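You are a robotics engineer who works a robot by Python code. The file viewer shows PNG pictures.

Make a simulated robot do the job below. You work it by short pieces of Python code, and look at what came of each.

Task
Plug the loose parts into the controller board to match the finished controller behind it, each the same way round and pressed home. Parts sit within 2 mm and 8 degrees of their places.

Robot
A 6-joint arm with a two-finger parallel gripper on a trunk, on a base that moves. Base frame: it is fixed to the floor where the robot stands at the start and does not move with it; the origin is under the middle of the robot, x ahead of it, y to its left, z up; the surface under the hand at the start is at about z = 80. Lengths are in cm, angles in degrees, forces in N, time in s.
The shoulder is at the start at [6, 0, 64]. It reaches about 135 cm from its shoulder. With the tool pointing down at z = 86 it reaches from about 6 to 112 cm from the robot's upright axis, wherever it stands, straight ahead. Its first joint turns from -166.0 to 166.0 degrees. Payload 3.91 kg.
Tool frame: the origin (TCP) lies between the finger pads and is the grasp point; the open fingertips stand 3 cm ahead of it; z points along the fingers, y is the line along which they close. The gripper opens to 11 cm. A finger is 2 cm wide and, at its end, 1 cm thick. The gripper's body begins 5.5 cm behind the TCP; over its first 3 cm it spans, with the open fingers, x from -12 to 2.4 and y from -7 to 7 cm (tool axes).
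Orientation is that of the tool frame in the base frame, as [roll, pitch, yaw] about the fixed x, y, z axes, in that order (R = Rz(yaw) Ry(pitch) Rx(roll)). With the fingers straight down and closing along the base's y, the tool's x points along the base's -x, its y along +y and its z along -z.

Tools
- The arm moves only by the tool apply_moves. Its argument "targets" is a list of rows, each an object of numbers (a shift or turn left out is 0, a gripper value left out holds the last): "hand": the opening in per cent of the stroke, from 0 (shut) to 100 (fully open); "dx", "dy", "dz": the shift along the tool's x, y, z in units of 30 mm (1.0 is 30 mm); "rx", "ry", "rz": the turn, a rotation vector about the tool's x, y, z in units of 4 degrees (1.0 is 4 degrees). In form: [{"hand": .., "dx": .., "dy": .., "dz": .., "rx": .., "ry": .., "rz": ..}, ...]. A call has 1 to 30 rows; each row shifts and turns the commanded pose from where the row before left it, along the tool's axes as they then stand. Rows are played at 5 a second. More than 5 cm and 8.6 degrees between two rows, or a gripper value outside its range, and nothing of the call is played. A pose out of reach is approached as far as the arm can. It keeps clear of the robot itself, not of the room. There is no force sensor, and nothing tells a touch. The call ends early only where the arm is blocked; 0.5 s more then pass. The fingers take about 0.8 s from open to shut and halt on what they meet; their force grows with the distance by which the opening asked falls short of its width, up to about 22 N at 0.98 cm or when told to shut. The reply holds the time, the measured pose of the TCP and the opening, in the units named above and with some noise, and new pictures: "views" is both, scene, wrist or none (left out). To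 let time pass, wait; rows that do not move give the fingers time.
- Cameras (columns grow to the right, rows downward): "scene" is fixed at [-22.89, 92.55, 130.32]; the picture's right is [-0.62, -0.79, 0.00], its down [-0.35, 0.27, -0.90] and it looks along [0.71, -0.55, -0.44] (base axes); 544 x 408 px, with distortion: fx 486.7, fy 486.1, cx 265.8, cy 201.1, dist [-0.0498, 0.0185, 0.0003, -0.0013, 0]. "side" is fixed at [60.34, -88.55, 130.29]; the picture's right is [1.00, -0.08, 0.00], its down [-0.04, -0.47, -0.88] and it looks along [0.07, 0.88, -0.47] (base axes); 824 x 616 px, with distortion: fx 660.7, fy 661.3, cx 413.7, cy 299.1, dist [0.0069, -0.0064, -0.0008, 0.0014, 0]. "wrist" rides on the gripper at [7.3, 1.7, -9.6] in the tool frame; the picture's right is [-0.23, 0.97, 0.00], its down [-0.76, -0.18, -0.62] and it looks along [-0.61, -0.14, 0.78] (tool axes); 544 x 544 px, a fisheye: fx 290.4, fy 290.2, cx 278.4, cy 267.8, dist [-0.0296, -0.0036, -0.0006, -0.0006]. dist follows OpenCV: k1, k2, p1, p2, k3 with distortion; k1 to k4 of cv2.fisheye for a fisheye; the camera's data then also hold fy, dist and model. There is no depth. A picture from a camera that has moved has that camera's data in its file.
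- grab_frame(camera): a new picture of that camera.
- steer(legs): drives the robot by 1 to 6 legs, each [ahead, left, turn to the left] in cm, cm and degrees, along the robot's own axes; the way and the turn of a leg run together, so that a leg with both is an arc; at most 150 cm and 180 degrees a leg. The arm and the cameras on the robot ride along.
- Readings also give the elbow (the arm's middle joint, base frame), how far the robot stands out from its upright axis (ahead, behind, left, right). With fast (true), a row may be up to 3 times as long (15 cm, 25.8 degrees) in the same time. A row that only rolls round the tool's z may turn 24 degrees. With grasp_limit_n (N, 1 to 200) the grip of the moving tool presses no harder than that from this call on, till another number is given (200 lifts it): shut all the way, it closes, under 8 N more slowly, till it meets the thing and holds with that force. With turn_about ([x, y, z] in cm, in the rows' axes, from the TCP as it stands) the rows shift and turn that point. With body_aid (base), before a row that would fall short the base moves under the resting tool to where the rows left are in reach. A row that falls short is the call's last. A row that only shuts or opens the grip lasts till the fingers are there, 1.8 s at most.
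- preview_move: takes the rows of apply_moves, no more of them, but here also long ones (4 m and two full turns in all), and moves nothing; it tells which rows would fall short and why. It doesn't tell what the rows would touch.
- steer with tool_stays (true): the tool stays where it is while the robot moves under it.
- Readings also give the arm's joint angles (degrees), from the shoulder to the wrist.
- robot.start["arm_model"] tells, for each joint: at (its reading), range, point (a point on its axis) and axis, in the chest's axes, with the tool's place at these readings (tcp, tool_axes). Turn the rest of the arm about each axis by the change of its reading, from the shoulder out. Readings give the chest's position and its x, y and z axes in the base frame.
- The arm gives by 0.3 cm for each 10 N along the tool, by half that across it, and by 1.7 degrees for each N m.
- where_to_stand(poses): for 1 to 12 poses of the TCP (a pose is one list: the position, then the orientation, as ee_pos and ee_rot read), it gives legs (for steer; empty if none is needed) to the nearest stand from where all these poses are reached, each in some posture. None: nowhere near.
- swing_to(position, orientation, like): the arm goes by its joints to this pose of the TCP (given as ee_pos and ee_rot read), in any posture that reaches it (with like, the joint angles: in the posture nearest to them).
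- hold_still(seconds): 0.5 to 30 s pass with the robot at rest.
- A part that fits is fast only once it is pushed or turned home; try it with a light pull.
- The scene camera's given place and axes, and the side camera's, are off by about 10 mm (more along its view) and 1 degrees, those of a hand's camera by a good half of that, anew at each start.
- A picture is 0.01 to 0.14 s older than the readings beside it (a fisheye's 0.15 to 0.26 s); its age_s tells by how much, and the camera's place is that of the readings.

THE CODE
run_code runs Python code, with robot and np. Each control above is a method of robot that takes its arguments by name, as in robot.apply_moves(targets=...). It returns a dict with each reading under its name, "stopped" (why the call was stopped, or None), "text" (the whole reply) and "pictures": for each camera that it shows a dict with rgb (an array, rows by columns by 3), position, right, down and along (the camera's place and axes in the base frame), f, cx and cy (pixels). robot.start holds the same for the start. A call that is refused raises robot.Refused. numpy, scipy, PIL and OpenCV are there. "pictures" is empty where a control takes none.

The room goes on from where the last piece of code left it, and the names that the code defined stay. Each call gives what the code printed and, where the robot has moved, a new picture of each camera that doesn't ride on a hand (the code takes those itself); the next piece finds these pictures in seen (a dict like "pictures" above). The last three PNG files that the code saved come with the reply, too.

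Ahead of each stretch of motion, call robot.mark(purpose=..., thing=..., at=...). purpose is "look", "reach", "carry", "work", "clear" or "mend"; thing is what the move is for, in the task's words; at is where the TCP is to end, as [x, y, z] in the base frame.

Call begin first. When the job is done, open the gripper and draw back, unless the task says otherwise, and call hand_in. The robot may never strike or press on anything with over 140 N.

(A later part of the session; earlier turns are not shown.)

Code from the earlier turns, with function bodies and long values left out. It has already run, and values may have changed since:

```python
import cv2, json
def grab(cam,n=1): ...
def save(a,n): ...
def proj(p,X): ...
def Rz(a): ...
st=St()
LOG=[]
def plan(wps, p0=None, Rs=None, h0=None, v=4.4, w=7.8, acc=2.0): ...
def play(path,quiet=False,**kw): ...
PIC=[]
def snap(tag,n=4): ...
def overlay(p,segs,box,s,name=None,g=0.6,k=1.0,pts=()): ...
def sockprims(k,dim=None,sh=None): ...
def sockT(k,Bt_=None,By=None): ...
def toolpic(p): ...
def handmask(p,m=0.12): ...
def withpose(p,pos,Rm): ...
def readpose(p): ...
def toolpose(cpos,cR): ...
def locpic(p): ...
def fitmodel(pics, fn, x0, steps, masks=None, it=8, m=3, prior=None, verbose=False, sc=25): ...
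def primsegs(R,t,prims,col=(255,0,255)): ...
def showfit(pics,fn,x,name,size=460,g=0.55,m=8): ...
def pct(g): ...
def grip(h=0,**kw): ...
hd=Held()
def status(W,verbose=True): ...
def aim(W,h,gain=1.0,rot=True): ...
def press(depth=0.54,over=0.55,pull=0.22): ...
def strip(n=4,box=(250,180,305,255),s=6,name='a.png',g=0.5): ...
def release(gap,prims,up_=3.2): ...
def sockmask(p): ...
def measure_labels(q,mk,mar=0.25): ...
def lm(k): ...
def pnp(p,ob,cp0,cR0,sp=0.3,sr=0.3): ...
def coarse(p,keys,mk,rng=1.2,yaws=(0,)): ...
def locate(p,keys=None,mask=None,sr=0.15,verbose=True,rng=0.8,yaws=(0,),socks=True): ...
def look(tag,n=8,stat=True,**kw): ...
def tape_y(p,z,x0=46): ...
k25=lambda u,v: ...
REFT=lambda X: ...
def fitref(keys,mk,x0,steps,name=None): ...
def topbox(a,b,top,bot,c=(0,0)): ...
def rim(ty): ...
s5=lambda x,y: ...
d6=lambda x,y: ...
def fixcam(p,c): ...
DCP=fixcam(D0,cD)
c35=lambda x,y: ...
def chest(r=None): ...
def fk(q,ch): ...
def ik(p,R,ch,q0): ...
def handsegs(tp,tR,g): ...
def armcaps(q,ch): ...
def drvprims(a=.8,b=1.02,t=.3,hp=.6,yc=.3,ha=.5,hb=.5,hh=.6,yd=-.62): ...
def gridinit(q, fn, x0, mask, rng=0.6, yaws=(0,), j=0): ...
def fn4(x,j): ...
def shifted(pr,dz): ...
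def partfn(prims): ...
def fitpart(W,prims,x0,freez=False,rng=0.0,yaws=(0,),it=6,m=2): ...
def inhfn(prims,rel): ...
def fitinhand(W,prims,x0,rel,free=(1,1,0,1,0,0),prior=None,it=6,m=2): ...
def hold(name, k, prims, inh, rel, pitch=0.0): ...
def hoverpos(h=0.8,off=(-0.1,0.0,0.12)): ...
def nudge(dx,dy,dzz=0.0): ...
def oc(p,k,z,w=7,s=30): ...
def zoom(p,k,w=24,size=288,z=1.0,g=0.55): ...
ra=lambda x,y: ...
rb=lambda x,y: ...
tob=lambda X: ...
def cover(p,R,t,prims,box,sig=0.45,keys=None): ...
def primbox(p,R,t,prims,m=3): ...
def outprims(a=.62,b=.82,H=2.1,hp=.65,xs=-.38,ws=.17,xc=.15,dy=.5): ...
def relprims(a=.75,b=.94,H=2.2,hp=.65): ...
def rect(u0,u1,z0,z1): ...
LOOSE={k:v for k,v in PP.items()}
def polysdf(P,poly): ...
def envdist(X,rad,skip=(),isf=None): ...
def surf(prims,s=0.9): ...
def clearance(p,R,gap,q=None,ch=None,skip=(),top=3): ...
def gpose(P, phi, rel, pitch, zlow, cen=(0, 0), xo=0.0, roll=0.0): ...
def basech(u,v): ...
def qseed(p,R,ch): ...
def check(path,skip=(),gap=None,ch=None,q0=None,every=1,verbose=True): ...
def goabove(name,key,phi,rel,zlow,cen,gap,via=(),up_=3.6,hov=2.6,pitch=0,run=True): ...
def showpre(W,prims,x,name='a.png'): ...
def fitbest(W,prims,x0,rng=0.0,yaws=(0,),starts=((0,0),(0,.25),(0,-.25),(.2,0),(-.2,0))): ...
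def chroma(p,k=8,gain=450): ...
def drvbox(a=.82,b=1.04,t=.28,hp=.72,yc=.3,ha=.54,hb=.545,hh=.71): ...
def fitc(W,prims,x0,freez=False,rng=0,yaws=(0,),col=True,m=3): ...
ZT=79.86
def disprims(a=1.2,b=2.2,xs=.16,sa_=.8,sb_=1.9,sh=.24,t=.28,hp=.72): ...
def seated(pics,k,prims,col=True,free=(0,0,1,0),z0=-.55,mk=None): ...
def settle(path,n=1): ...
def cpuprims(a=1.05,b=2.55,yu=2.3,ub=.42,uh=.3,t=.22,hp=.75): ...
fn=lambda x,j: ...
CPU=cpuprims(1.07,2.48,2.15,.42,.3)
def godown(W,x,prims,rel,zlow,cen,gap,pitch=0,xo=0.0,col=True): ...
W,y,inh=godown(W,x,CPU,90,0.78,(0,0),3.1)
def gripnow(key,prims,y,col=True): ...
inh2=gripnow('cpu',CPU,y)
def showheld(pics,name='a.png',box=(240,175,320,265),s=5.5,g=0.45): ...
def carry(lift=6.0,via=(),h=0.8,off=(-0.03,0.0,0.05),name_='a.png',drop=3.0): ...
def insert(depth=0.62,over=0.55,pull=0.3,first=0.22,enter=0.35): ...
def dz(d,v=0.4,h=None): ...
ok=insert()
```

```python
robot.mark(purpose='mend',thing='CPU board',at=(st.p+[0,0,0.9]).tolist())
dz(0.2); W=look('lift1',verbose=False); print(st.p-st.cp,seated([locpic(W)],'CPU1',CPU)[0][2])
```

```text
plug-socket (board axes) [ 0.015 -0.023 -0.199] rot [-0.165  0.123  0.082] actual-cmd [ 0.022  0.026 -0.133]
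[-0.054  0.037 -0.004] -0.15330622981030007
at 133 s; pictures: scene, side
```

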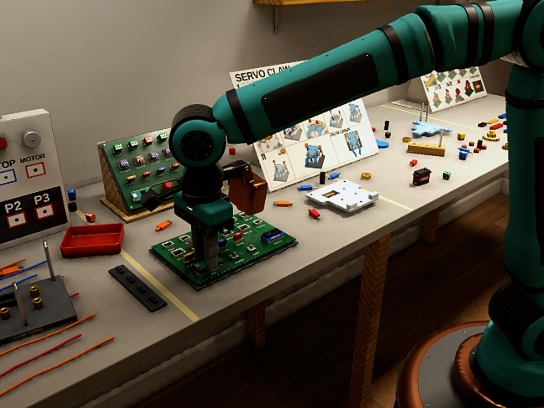

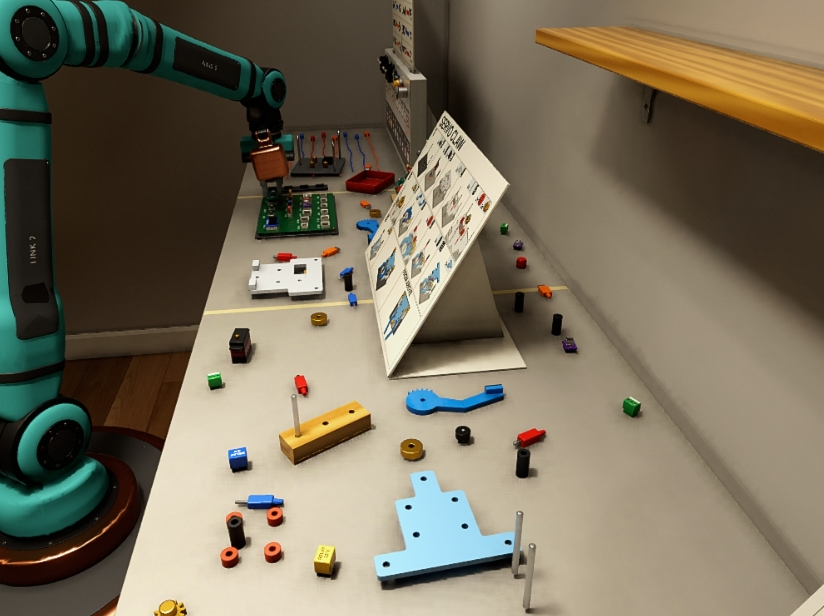

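```python
dz(0.55); W=look('clear',verbose=False); e,er,tp,tR=status(W,False); hd.free=-0.06
robot.mark(purpose='work',thing='CPU board',at=(tp-[0,0,e[2]+.62]).tolist())
p_,R_=aim(W,-0.40,rot=False,gain=0.8); p_[2]-=(-0.06-(tp-st.cp)[2]); play(settle(plan([dict(p=p_,R=R_,v=0.35)],acc=1)),quiet=True); LOG[-1]['contact']=True
W=look('in',verbose=False); e,er,tp,tR=status(W,False); give=(tp-st.cp)[2]-hd.free
dz(-(0.62+e[2])-0.8+give); W=look('pressed',verbose=False); print(seated([locpic(W)],'CPU1',CPU)[0][2],st.last['finger_gap'])
strip(3,box=(235,160,325,280),s=5)
```

```text
plug-socket (board axes) [ 0.017 -0.08   0.411] rot [-0.262  0.146  0.072] actual-cmd [ 0.028 -0.024 -0.074]
   plug-socket (board axes) [-0.014  0.008 -0.316] rot [-0.167  0.07   0.071] actual-cmd [ 0.005 -0.007  0.024]
   plug-socket (board axes) [ 0.001  0.019 -0.635] rot [-0.183  0.053  0.044] actual-cmd [0.019 0.006 0.725]
-0.6481521450005934 2.09
at 137 s; pictures: scene, side, a.png
```

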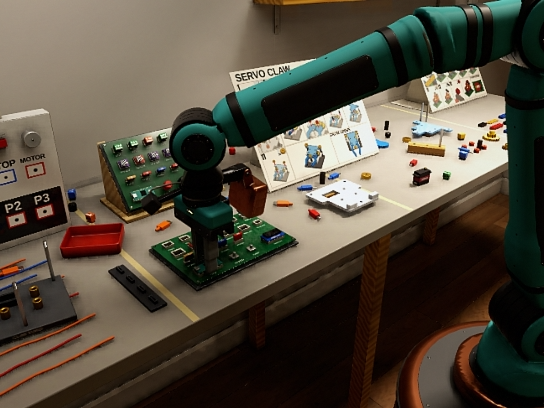

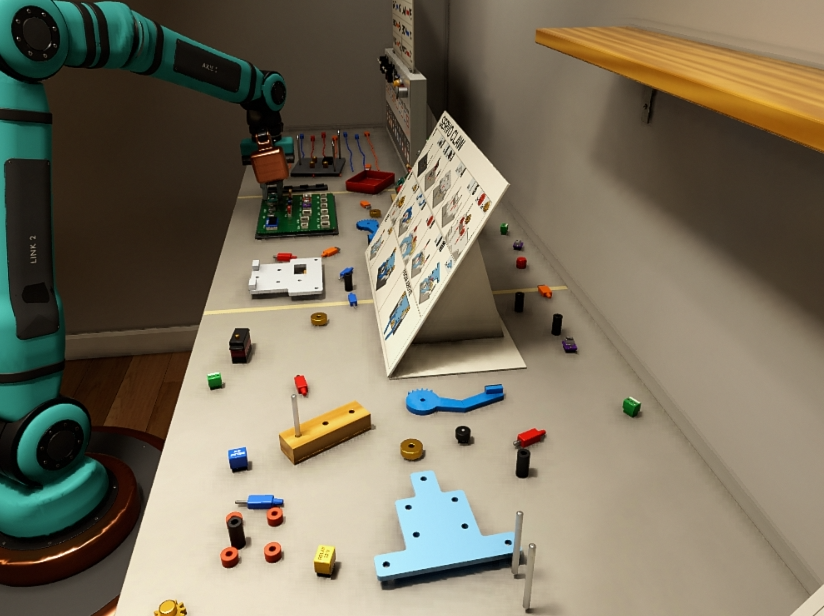

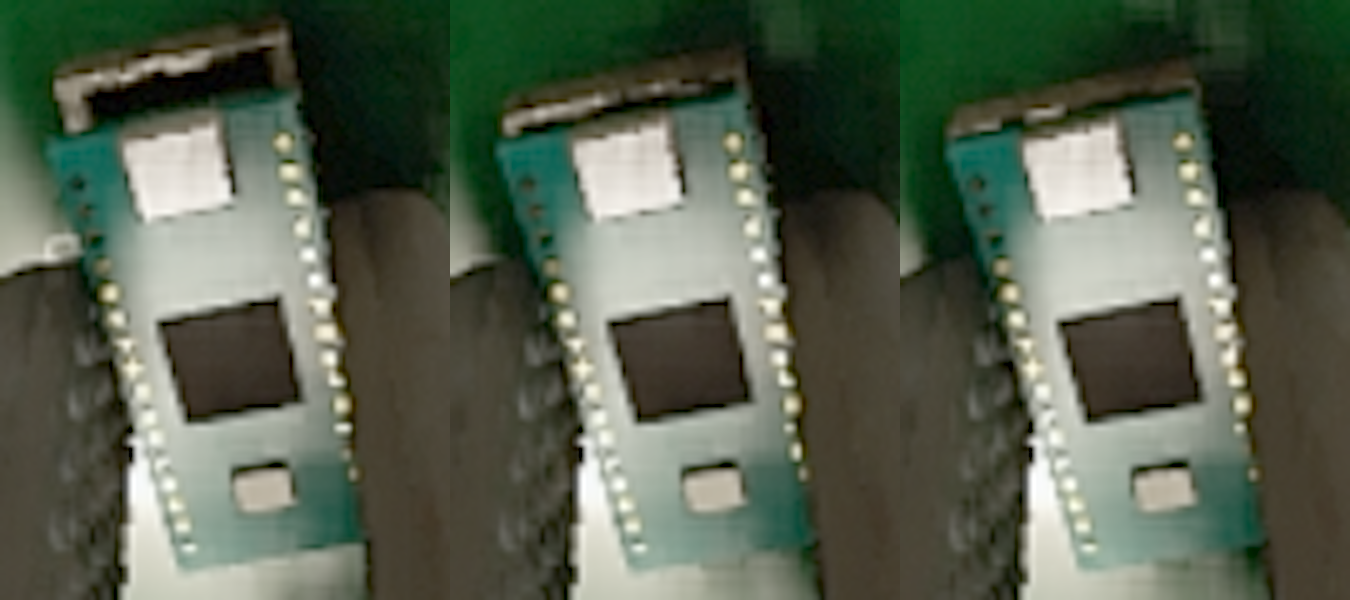

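```python
e1,er,tp,tR=status(W,False); give=(tp-st.cp)[2]-hd.free
dz(give+0.3,v=0.45); W=look('pull',verbose=False); print(st.p-st.cp,seated([locpic(W)],'CPU1',CPU)[0][2])
```

```text
plug-socket (board axes) [-0.022  0.045 -0.484] rot [-0.392  0.12   0.045] actual-cmd [-0.001  0.044 -0.21 ]
[ 0.002  0.064 -0.055] -0.5281483511957141
at 138 s; pictures: scene, side
```

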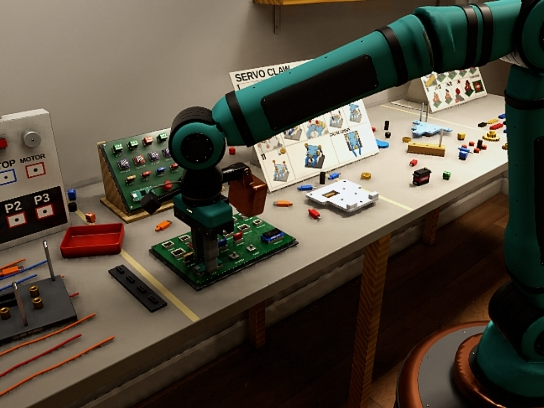

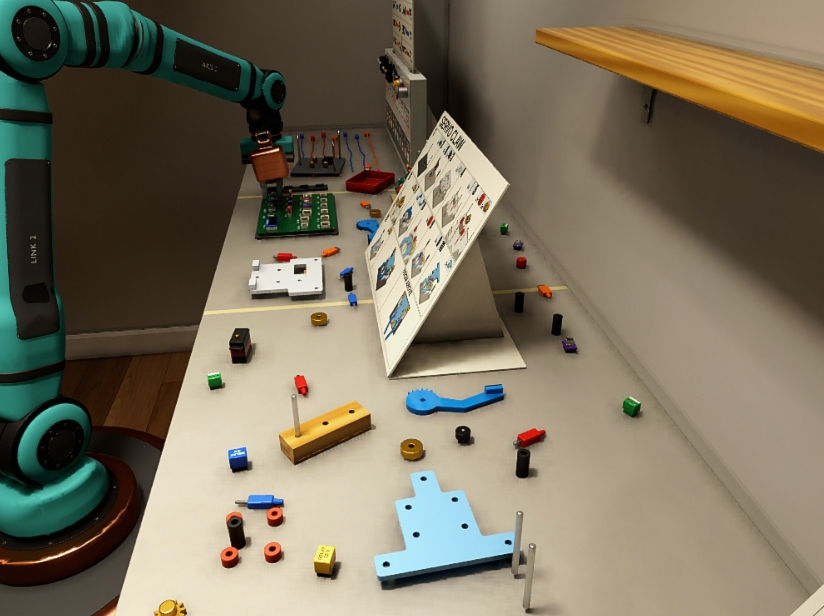

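```python
robot.mark(purpose='mend',thing='CPU board',at=st.p.tolist())
dz(-0.38); W=look('down',verbose=False); print(seated([locpic(W)],'CPU1',CPU)[0][2])
grip(pct(2.7),quiet=True); LOG[-1]['contact']=True
e,er,tp,tR=status(W,False)
play(settle(plan([dict(p=st.cp+[0,0,0.2],v=0.2)],acc=1)),quiet=True); W=look('open',verbose=False); zs=seated([locpic(W)],'CPU1',CPU)[0][2]; e=status(W,False)[0]; print('part at',zs,'tips over rim',e[2]+hd.plug[2]-3)
strip(3,box=(235,160,325,280),s=5)
```

```text
plug-socket (board axes) [-0.024  0.041 -0.545] rot [-0.21   0.053  0.1  ] actual-cmd [-0.007  0.028  0.11 ]
-0.5817158374687812
   plug-socket (board axes) [-0.007 -0.003 -0.578] rot [ 0.064 -0.108  0.066] actual-cmd [ 0.001 -0.033 -0.122]
part at -0.6563063697853575 tips over rim 0.12397004269983025
at 140 s; pictures: scene, side, a.png
```

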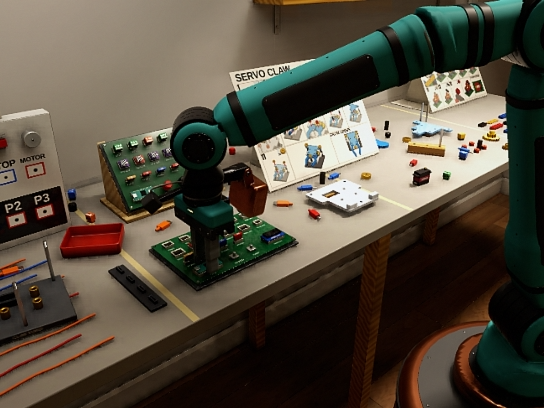

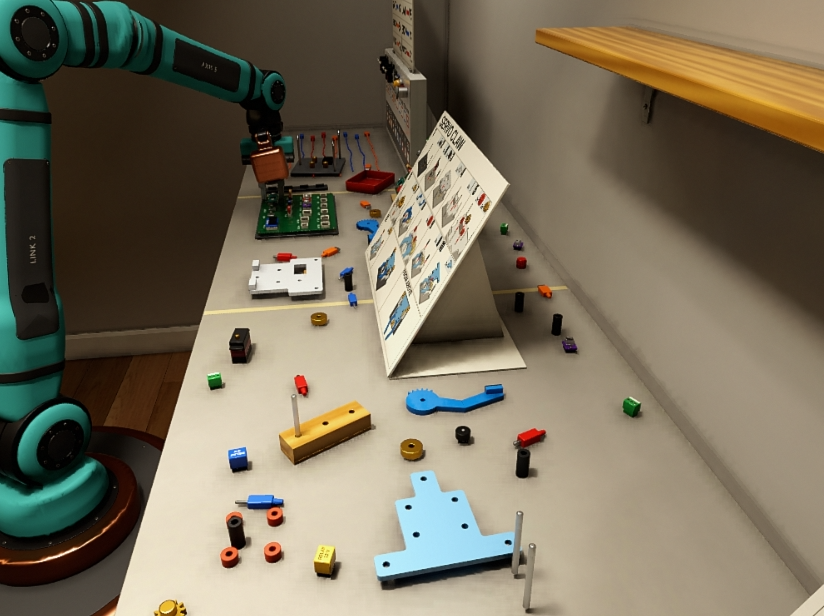

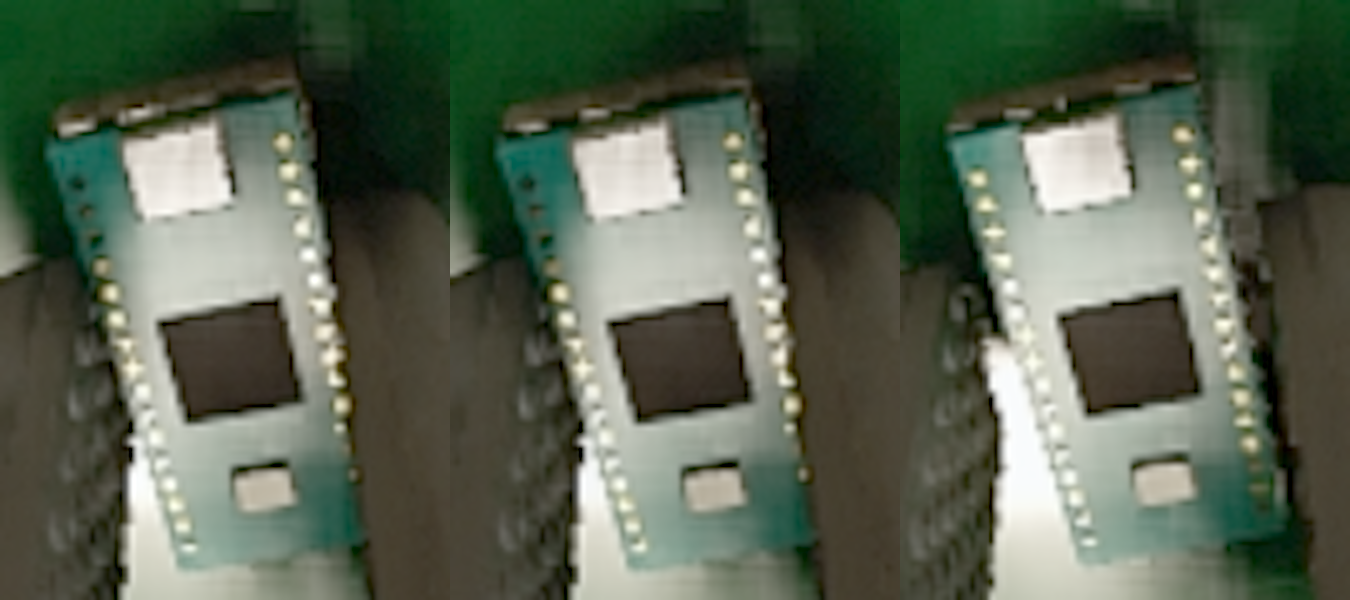

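```python
play([(st.cp+[0,0,0.05],st.cR.copy(),0.)]); LOG[-1]['contact']=True
W=look('regrip',verbose=False); e,er,tp,tR=status(W,False); print('tips over rim',e[2]+hd.plug[2]-3, seated([locpic(W)],'CPU1',CPU)[0][2])
robot.mark(purpose='work',thing='CPU board',at=tp.tolist())
dz(-0.75); W=look('pressed',verbose=False); e,er,tp,tR=status(W,False); print('tips over rim',e[2]+hd.plug[2]-3, seated([locpic(W)],'CPU1',CPU)[0][2],st.last['finger_gap'])
strip(3,box=(235,160,325,280),s=5)
```

```text
t 140.5 p [40.47 57.39 85.11] err [0.012 0.004 0.085] rot err [0.002 0.012 0.212] gap 2.11 q [-59.0, 9.0, 0.0, 102.6, 0.0, 67.9, 145.9]
   plug-socket (board axes) [ 0.021  0.001 -0.45 ] rot [ 0.036 -0.049  0.081] actual-cmd [ 0.033 -0.026 -0.045]
tips over rim 0.25194398962651743 -0.6358353668010879
   plug-socket (board axes) [-0.002  0.008 -0.527] rot [ 0.047 -0.163  0.053] actual-cmd [ 0.002 -0.021  0.629]
tips over rim 0.1757814530676347 -0.6359959331734159 2.11
at 141 s; pictures: scene, side, a.png
```

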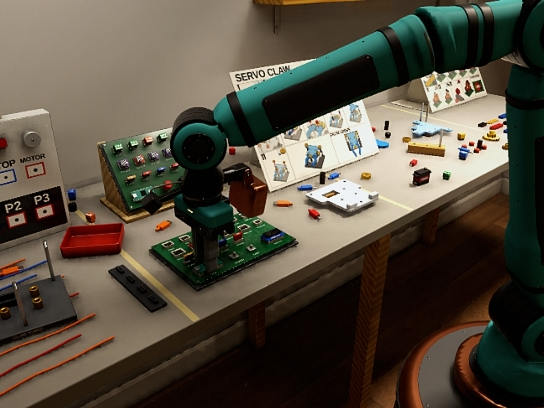

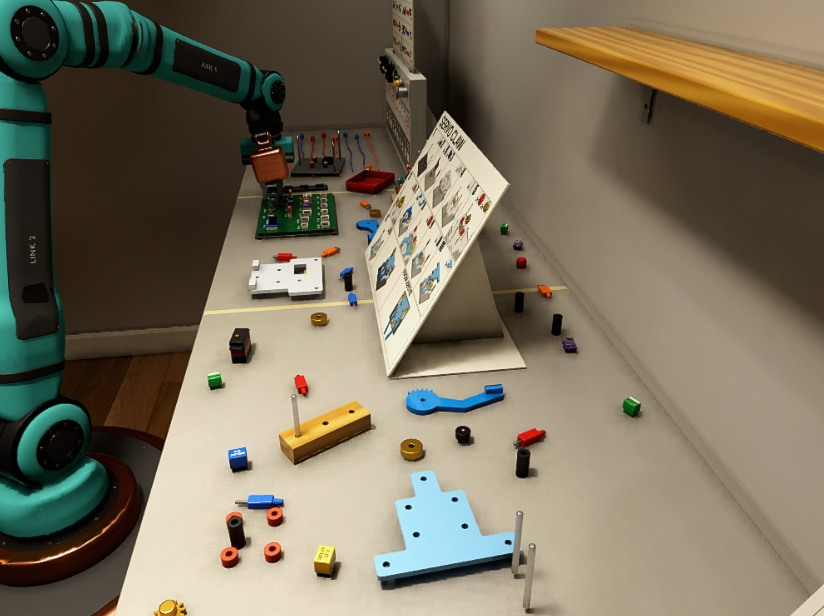

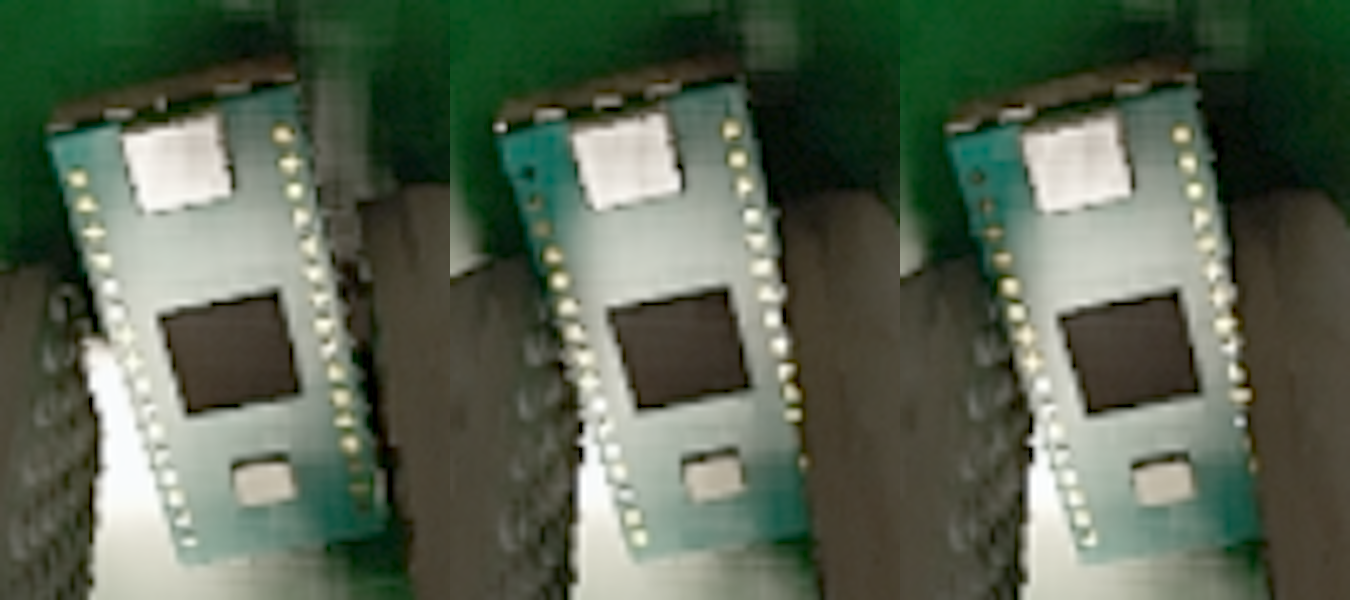

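```python
import inspect
robot.mark(purpose='work',thing=hd.name,at=(st.cp+[0,0,0.99]).tolist())
dz(0.69+0.28,v=0.45); W=look('pull')
x,rms,fn=seated([locpic(W)],'CPU1',CPU); print(x,rms)
x0,rms0,fn=seated([locpic(PIC[-2])],'CPU1',CPU); print(x0,rms0)
strip(4,box=(215,150,335,290),s=3)
```

```text
locate pull socks 4 labels 8 coarse [-0.05  -0.003] rms 0.058 tool-read [ 0.067  0.036 -0.05 ] [-0.2    0.013 -0.065]
   plug-socket (board axes) [ 0.     0.01  -0.547] rot [-0.009 -0.075  0.043] actual-cmd [ 0.01  -0.015 -0.362]
[ 0.     0.    -0.644  0.   ] 18.791136634181104
[ 0.     0.    -0.636  0.   ] 19.138392380003854
at 142 s; pictures: scene, side, a.png
```

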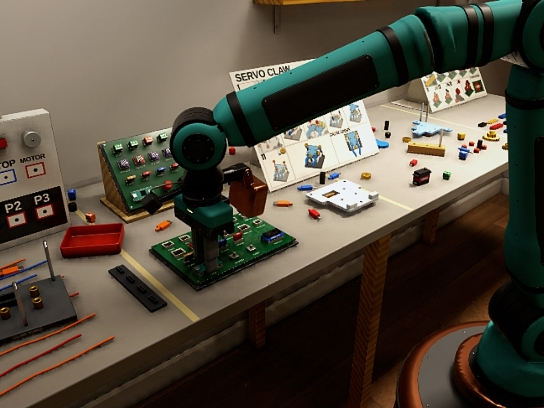

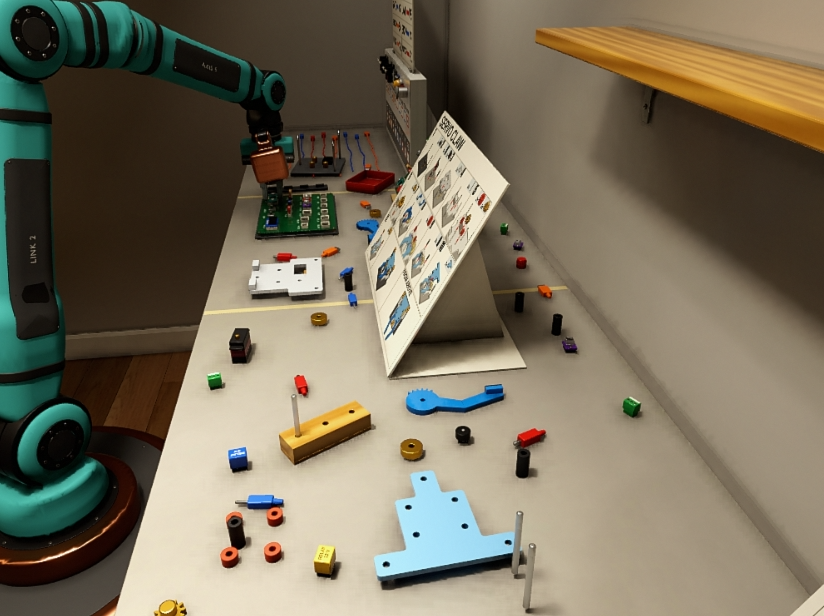

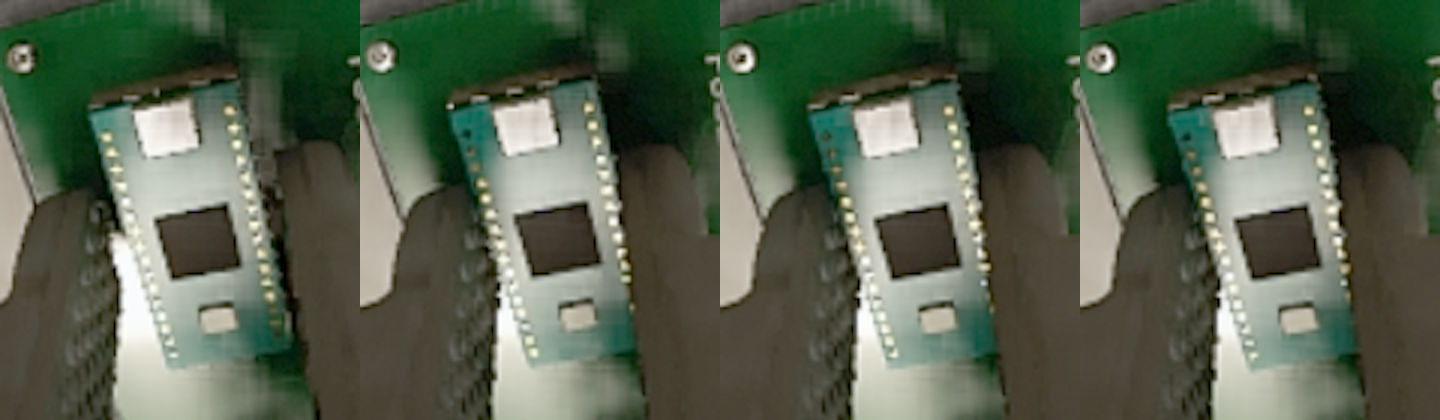

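```python
CPUI=[('box',[0,0,.25],[1.1,2.5,.22]),('box',[0,2.15,.5],[.47,.45,.2])]
release(3.1,CPUI)
W=goabove('green terminal block','greenA',-72,0,0.95,(0,0),2.8,via=[dict(p=[45,22,92],r=.5)])
OUT=outprims()
x,rms,_=fitc(W,OUT,[39.6,-13.4,ZT,-72],rng=0.8,yaws=(-10,0,10)); print(x,rms); showpre(W,OUT,x)
```

```text
rows 22 clear [(2.4, 18, 'finger', 'servo'), (6.7, 0, 'brown', 'board'), (7.1, 21, 'brown', 'woodpin'), (10.6, 0, 'brown', 'table')] q end [ 22. -21.   0. 131.   0.  70.  50.] q6 min 68.0 
t 148.1 p [ 39.7  -13.52  86.58] err [ 0.1  -0.12  0.17] rot err [-0.092  0.285 -0.1  ] gap 2.8 q [21.9, -20.9, 0.0, 130.4, -0.1, 70.6, 50.2]
[ 39.755 -13.68   79.86  -74.627] 15.137362565582713
at 148 s; pictures: scene, side, a.png
```

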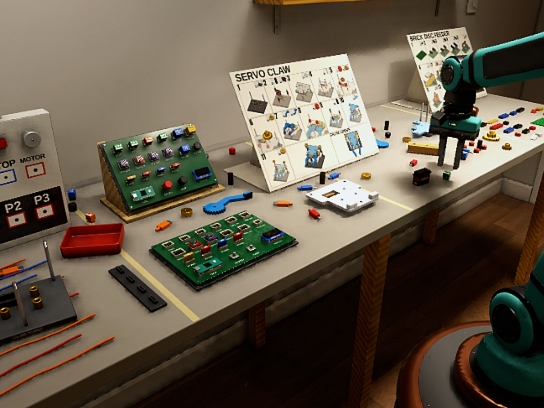

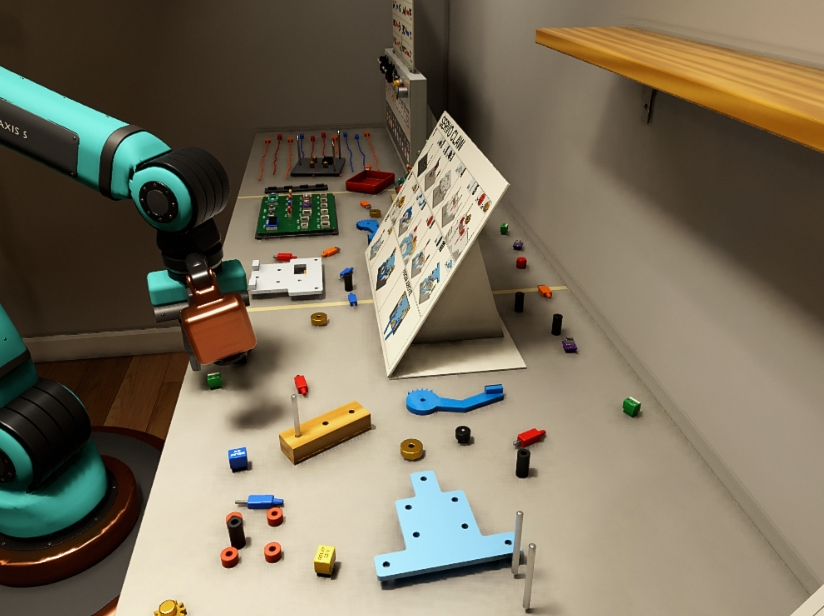

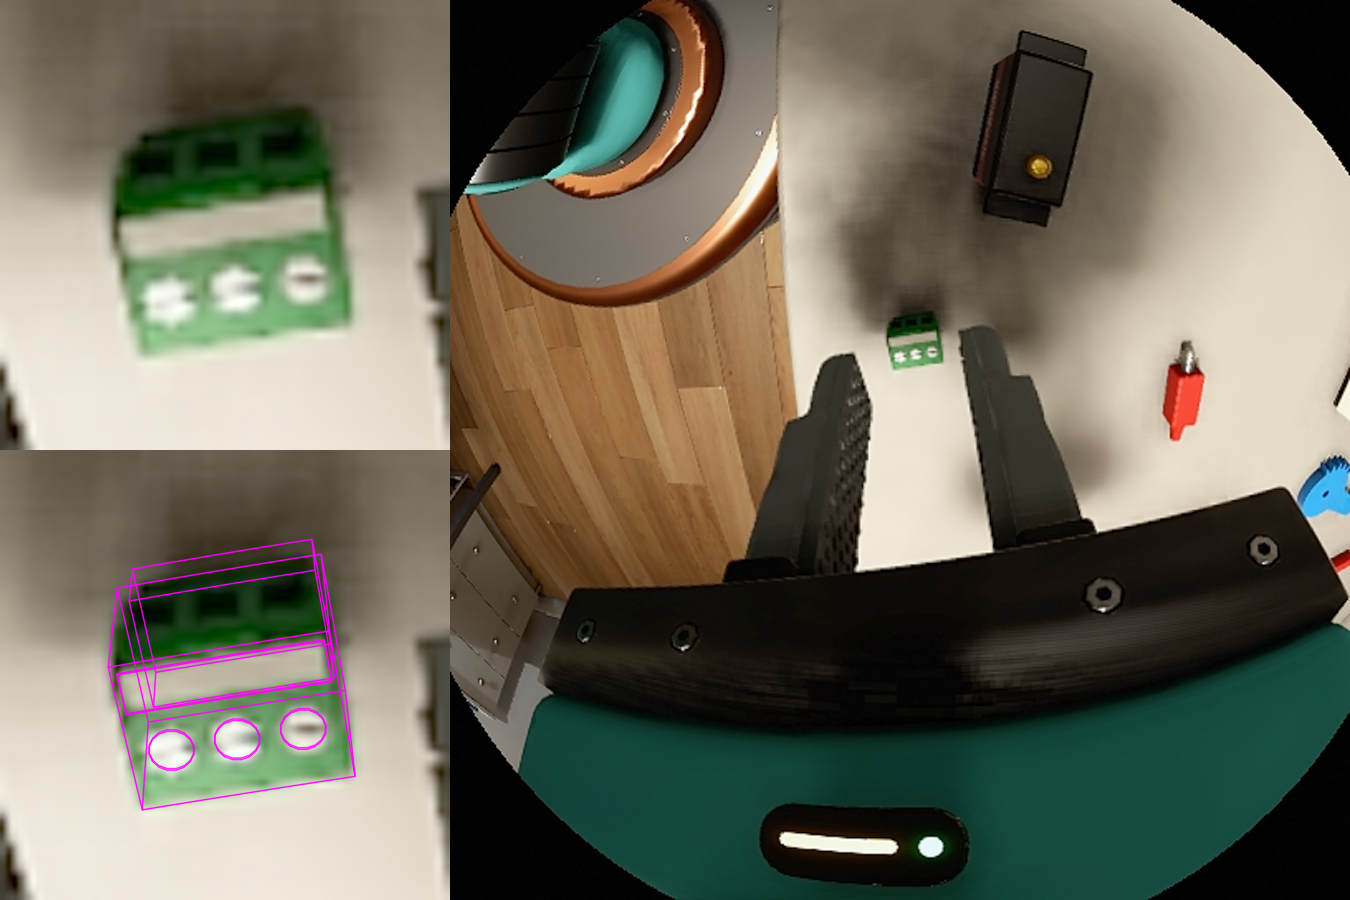

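```python
Wg1=W
S1=withpose(grab('side',10),*DCP); S1['flt']=S1['flt'].astype(np.float32)
def outprims2(a=.62,b=.8,H=1.9,hp=.65,xs=-.38,ws=.17,xc=.15,dy=.5,zh=1.1):
    g={i:100+i for i in range(6)}; g2={i:110 for i in range(6)}
    return [('box',[0,0,(hp+H)/2],[a,b,(H-hp)/2]),('box',[0,0,hp/2],[.49,.72,hp/2]),('box',[xs,0,H],[ws,b-.05,.01])]+[('cyl',[xc,j*dy,H],.17,.012,g) for j in(-1,0,1)]+[('box',[-a,j*dy,zh],[.01,.15,.2],g2) for j in(-1,0,1)]
fn=lambda x,j:(Rz(x[3]),x[:3],outprims2(*x[4:]))
q=locpic(W); x0=[39.72,-13.75,ZT,-74.6,.62,.8,1.9,.65,-.38,.17,.15,.5,1.1]
try:
    xx,rms,sd,out=fitmodel([q],fn,x0,[.03,.03,0,1,.02,.02,.03,.03,.02,.02,.02,.02,.03],[handmask(W,.06)],it=14,prior=[9,9,9,99,.2,.2,.3,.2,.2,.2,.2,.2,.4]); print(xx,rms,sd)
    im1=showfit([q],fn,xx,None,size=500,m=12)
    uv=proj(S1,xx[:3]+[0,0,1])[0]; box=(int(uv[0])-14,int(uv[1])-14,int(uv[0])+14,int(uv[1])+14)
    im2=np.vstack([cv2.resize(overlay(S1,[],box,18),(500,500)),cv2.resize(overlay(S1,primsegs(Rz(xx[3]),xx[:3],outprims2(*xx[4:])[:2]),box,18),(500,500))])
    save(np.hstack([im1,im2]),'a.png')
except Exception as e:
    import traceback; traceback.print_exc()
```

```text
[ 39.746 -13.746  79.86  -75.232   0.574   0.837   1.924  -0.72   -0.387   0.156   0.211   0.523   1.053] 43.079308771446456 [0.002 0.006 0.    0.158 0.006 0.003 0.011 0.022 0.005 0.004 0.005 0.003 0.044]
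at 148 s; pictures: a.png
```

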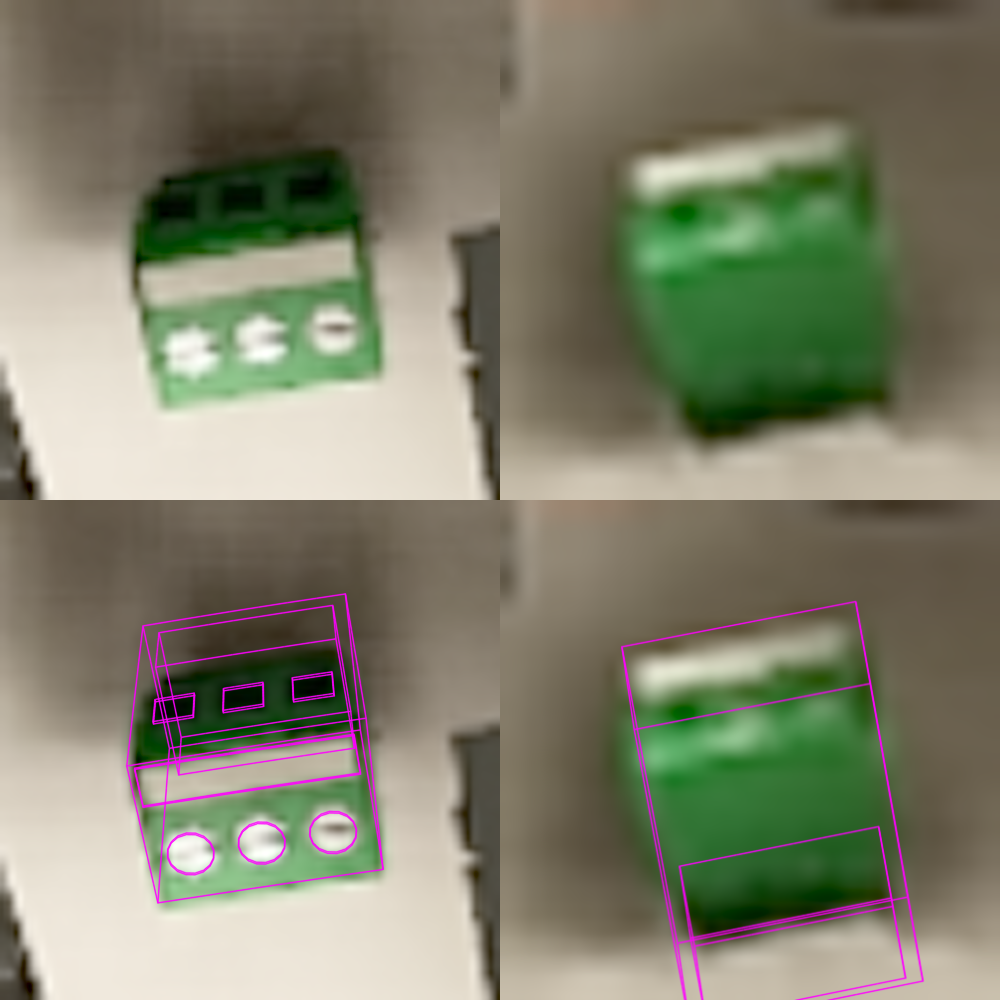

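```python
qc=chroma(q); x0=[39.75,-13.75,ZT,-75,.6,.8,1.8,.65,-.38,.16,.2,.51,1.05]
xx,rms,sd,out=fitmodel([qc],fn,x0,[.03,.03,0,1,.02,.02,.03,0,.02,.02,.02,.02,.03],[handmask(W,.06)],it=14,prior=[9,9,9,99,.2,.2,.3,.2,.2,.2,.2,.2,.4]); print(xx,rms,sd)
im1=showfit([q],fn,xx,None,size=600,m=6,g=0.3)
im3=showfit([qc],fn,xx,None,size=600,m=6,g=1)
uv=proj(S1,xx[:3]+[0,0,1])[0]; box=(int(uv[0])-14,int(uv[1])-14,int(uv[0])+14,int(uv[1])+14)
im2=np.vstack([cv2.resize(overlay(S1,[],box,22),(600,600)),cv2.resize(overlay(S1,primsegs(Rz(xx[3]),xx[:3],outprims2(*xx[4:])[:2]),box,22),(600,600))])
save(np.hstack([im1,im3,im2]),'a.png')
```

```text
[ 39.769 -13.848  79.86  -74.464   0.549   0.824   1.878   0.65   -0.486   0.197   0.119   0.526   0.791] 9.708962857241357 [0.003 0.007 0.    0.22  0.008 0.004 0.019 0.    0.008 0.005 0.011 0.005 0.024]
at 148 s; pictures: a.png
```

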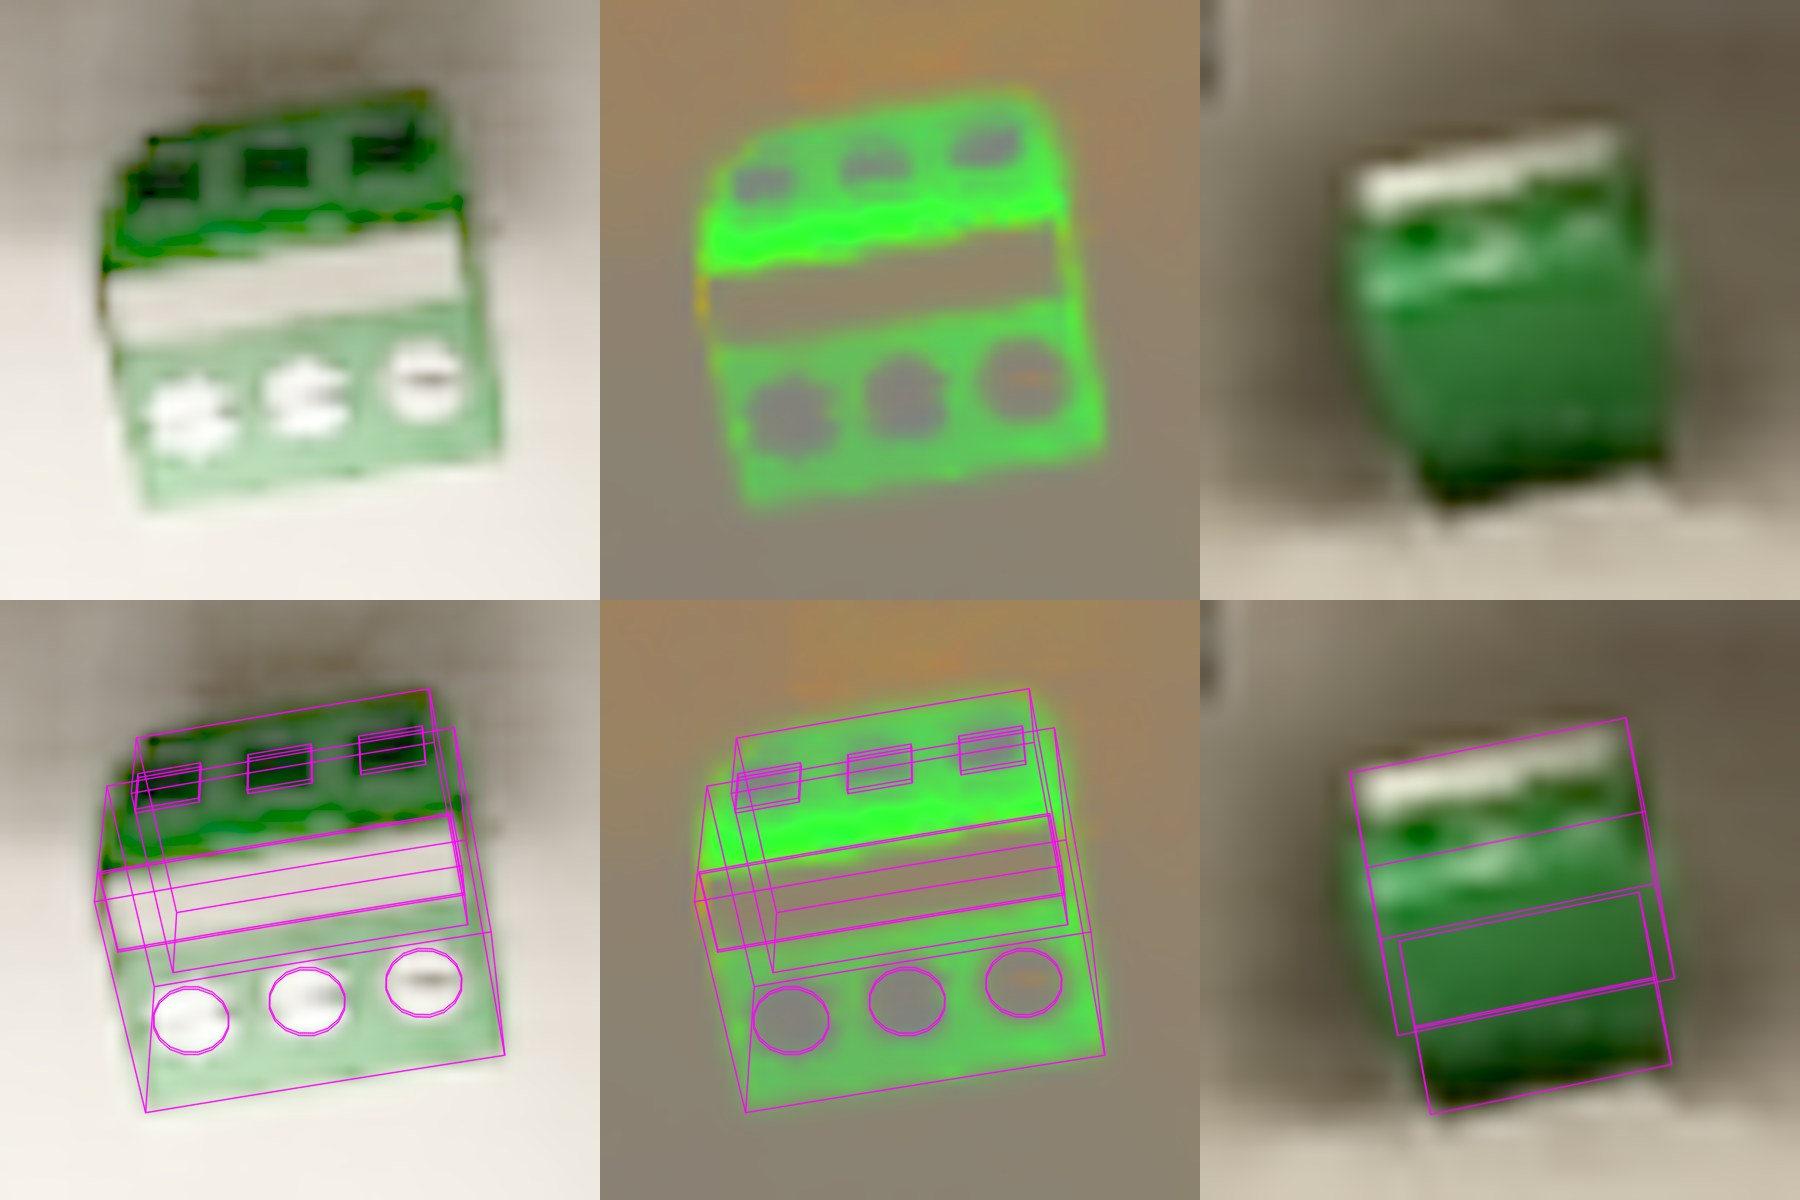

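```python
OUT=outprims2(.6,.815,1.88,.65,-.45,.19,.13,.525,.85)
x,rms,_=fitc(W,OUT,xx[:4]); print(x,rms)
W,y,inh=godown(W,x,OUT,0,0.95,(0,0),2.8); Wg2=W
```

```text
[ 39.769 -13.834  79.86  -74.343] 10.591047712066883
at [ 39.715 -13.862  79.86  -74.441] 15.9 in tool [-0.11  -0.035  3.926] with free z [-0.259 -0.069  4.172] yaw err [0.032 0.372 0.533] read-cmd [ 0.041 -0.006  0.026]
at 150 s; pictures: scene, side, a.png
```

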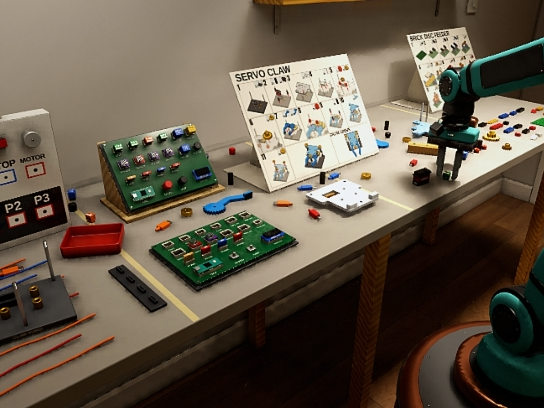

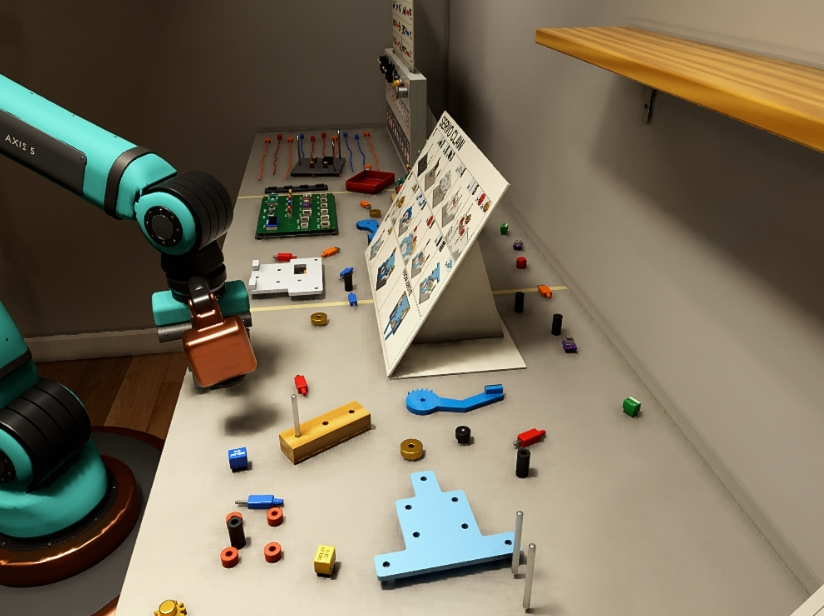

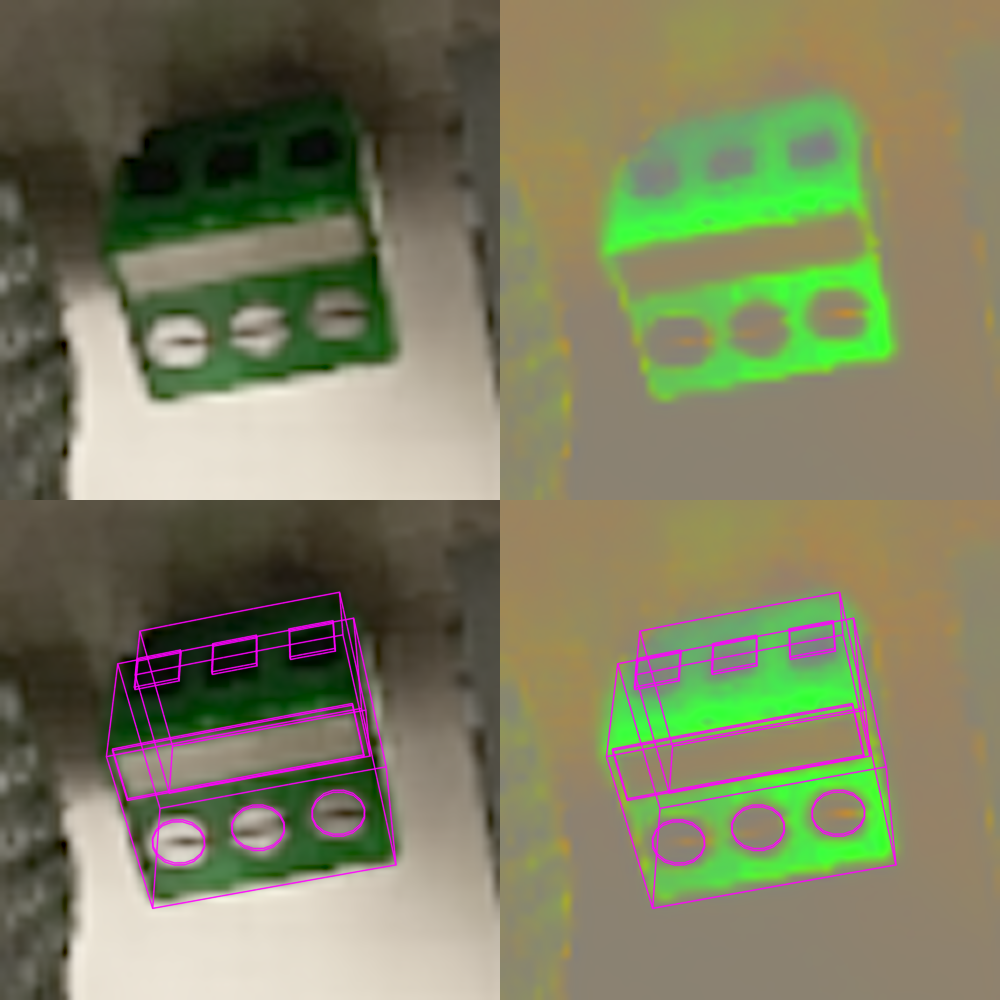

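```python
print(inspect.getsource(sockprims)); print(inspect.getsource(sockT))
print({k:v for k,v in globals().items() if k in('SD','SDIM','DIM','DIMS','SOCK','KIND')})
def outprims3(a=.6,b=.8,H=1.88,hp=.65,xs=-.42,ws=.17,xc=.15,dy=.52,zh=.95,hh=.2,pa=.49,pb=.72):
    g={i:100+i for i in range(6)}; g2={i:110 for i in range(6)}
    return [('box',[0,0,(hp+H)/2],[a,b,(H-hp)/2]),('box',[0,0,hp/2],[pa,pb,hp/2]),('box',[xs,0,H],[ws,b-.05,.01])]+[('cyl',[xc,j*dy,H],.19,.012,g) for j in(-1,0,1)]+[('box',[-a,j*dy,zh],[.01,.17,hh],g2) for j in(-1,0,1)]
fn=lambda x,j:(Rz(x[3]),x[:3]+(j==0)*np.r_[x[16:18],0],outprims3(*x[4:16]))
x0=[*y,.6,.8,1.88,.65,-.42,.17,.15,.52,.95,.2,.49,.72,0.05,0.03]
P2=[locpic(Wg1),locpic(Wg2)]; M2=[handmask(w,.06) for w in (Wg1,Wg2)]
xx,rms,sd,out=fitmodel([chroma(p) for p in P2],fn,x0,[.03,.03,0,1,.02,.02,.03,.03,.02,.02,.02,.02,.03,.02,0,.02,.02,.02],M2,it=14,prior=[9,9,9,99,.2,.2,.3,.1,.2,.2,.2,.2,.4,.1,1,.1,.1,.1]); print(xx,rms,sd)
save(np.hstack([showfit(P2,fn,xx,None,size=600,m=6,g=0.3),showfit([chroma(P2[1])],lambda x,j:fn(x,1),xx,None,size=600,m=6,g=1)]),'a.png')
```

```text
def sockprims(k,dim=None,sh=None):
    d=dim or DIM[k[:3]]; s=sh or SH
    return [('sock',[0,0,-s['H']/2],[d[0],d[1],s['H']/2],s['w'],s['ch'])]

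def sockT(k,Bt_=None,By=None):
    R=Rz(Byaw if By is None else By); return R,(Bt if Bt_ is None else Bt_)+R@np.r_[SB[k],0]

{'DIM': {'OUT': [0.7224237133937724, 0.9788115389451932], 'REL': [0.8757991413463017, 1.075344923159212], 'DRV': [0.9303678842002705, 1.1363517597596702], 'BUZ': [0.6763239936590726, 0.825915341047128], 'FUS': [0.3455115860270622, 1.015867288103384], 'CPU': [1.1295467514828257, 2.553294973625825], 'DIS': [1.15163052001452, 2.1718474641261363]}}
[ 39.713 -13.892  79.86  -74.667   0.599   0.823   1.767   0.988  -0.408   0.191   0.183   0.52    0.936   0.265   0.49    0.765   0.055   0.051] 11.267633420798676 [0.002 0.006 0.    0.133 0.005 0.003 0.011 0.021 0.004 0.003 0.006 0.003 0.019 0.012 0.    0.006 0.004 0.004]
at 150 s; pictures: a.png
```

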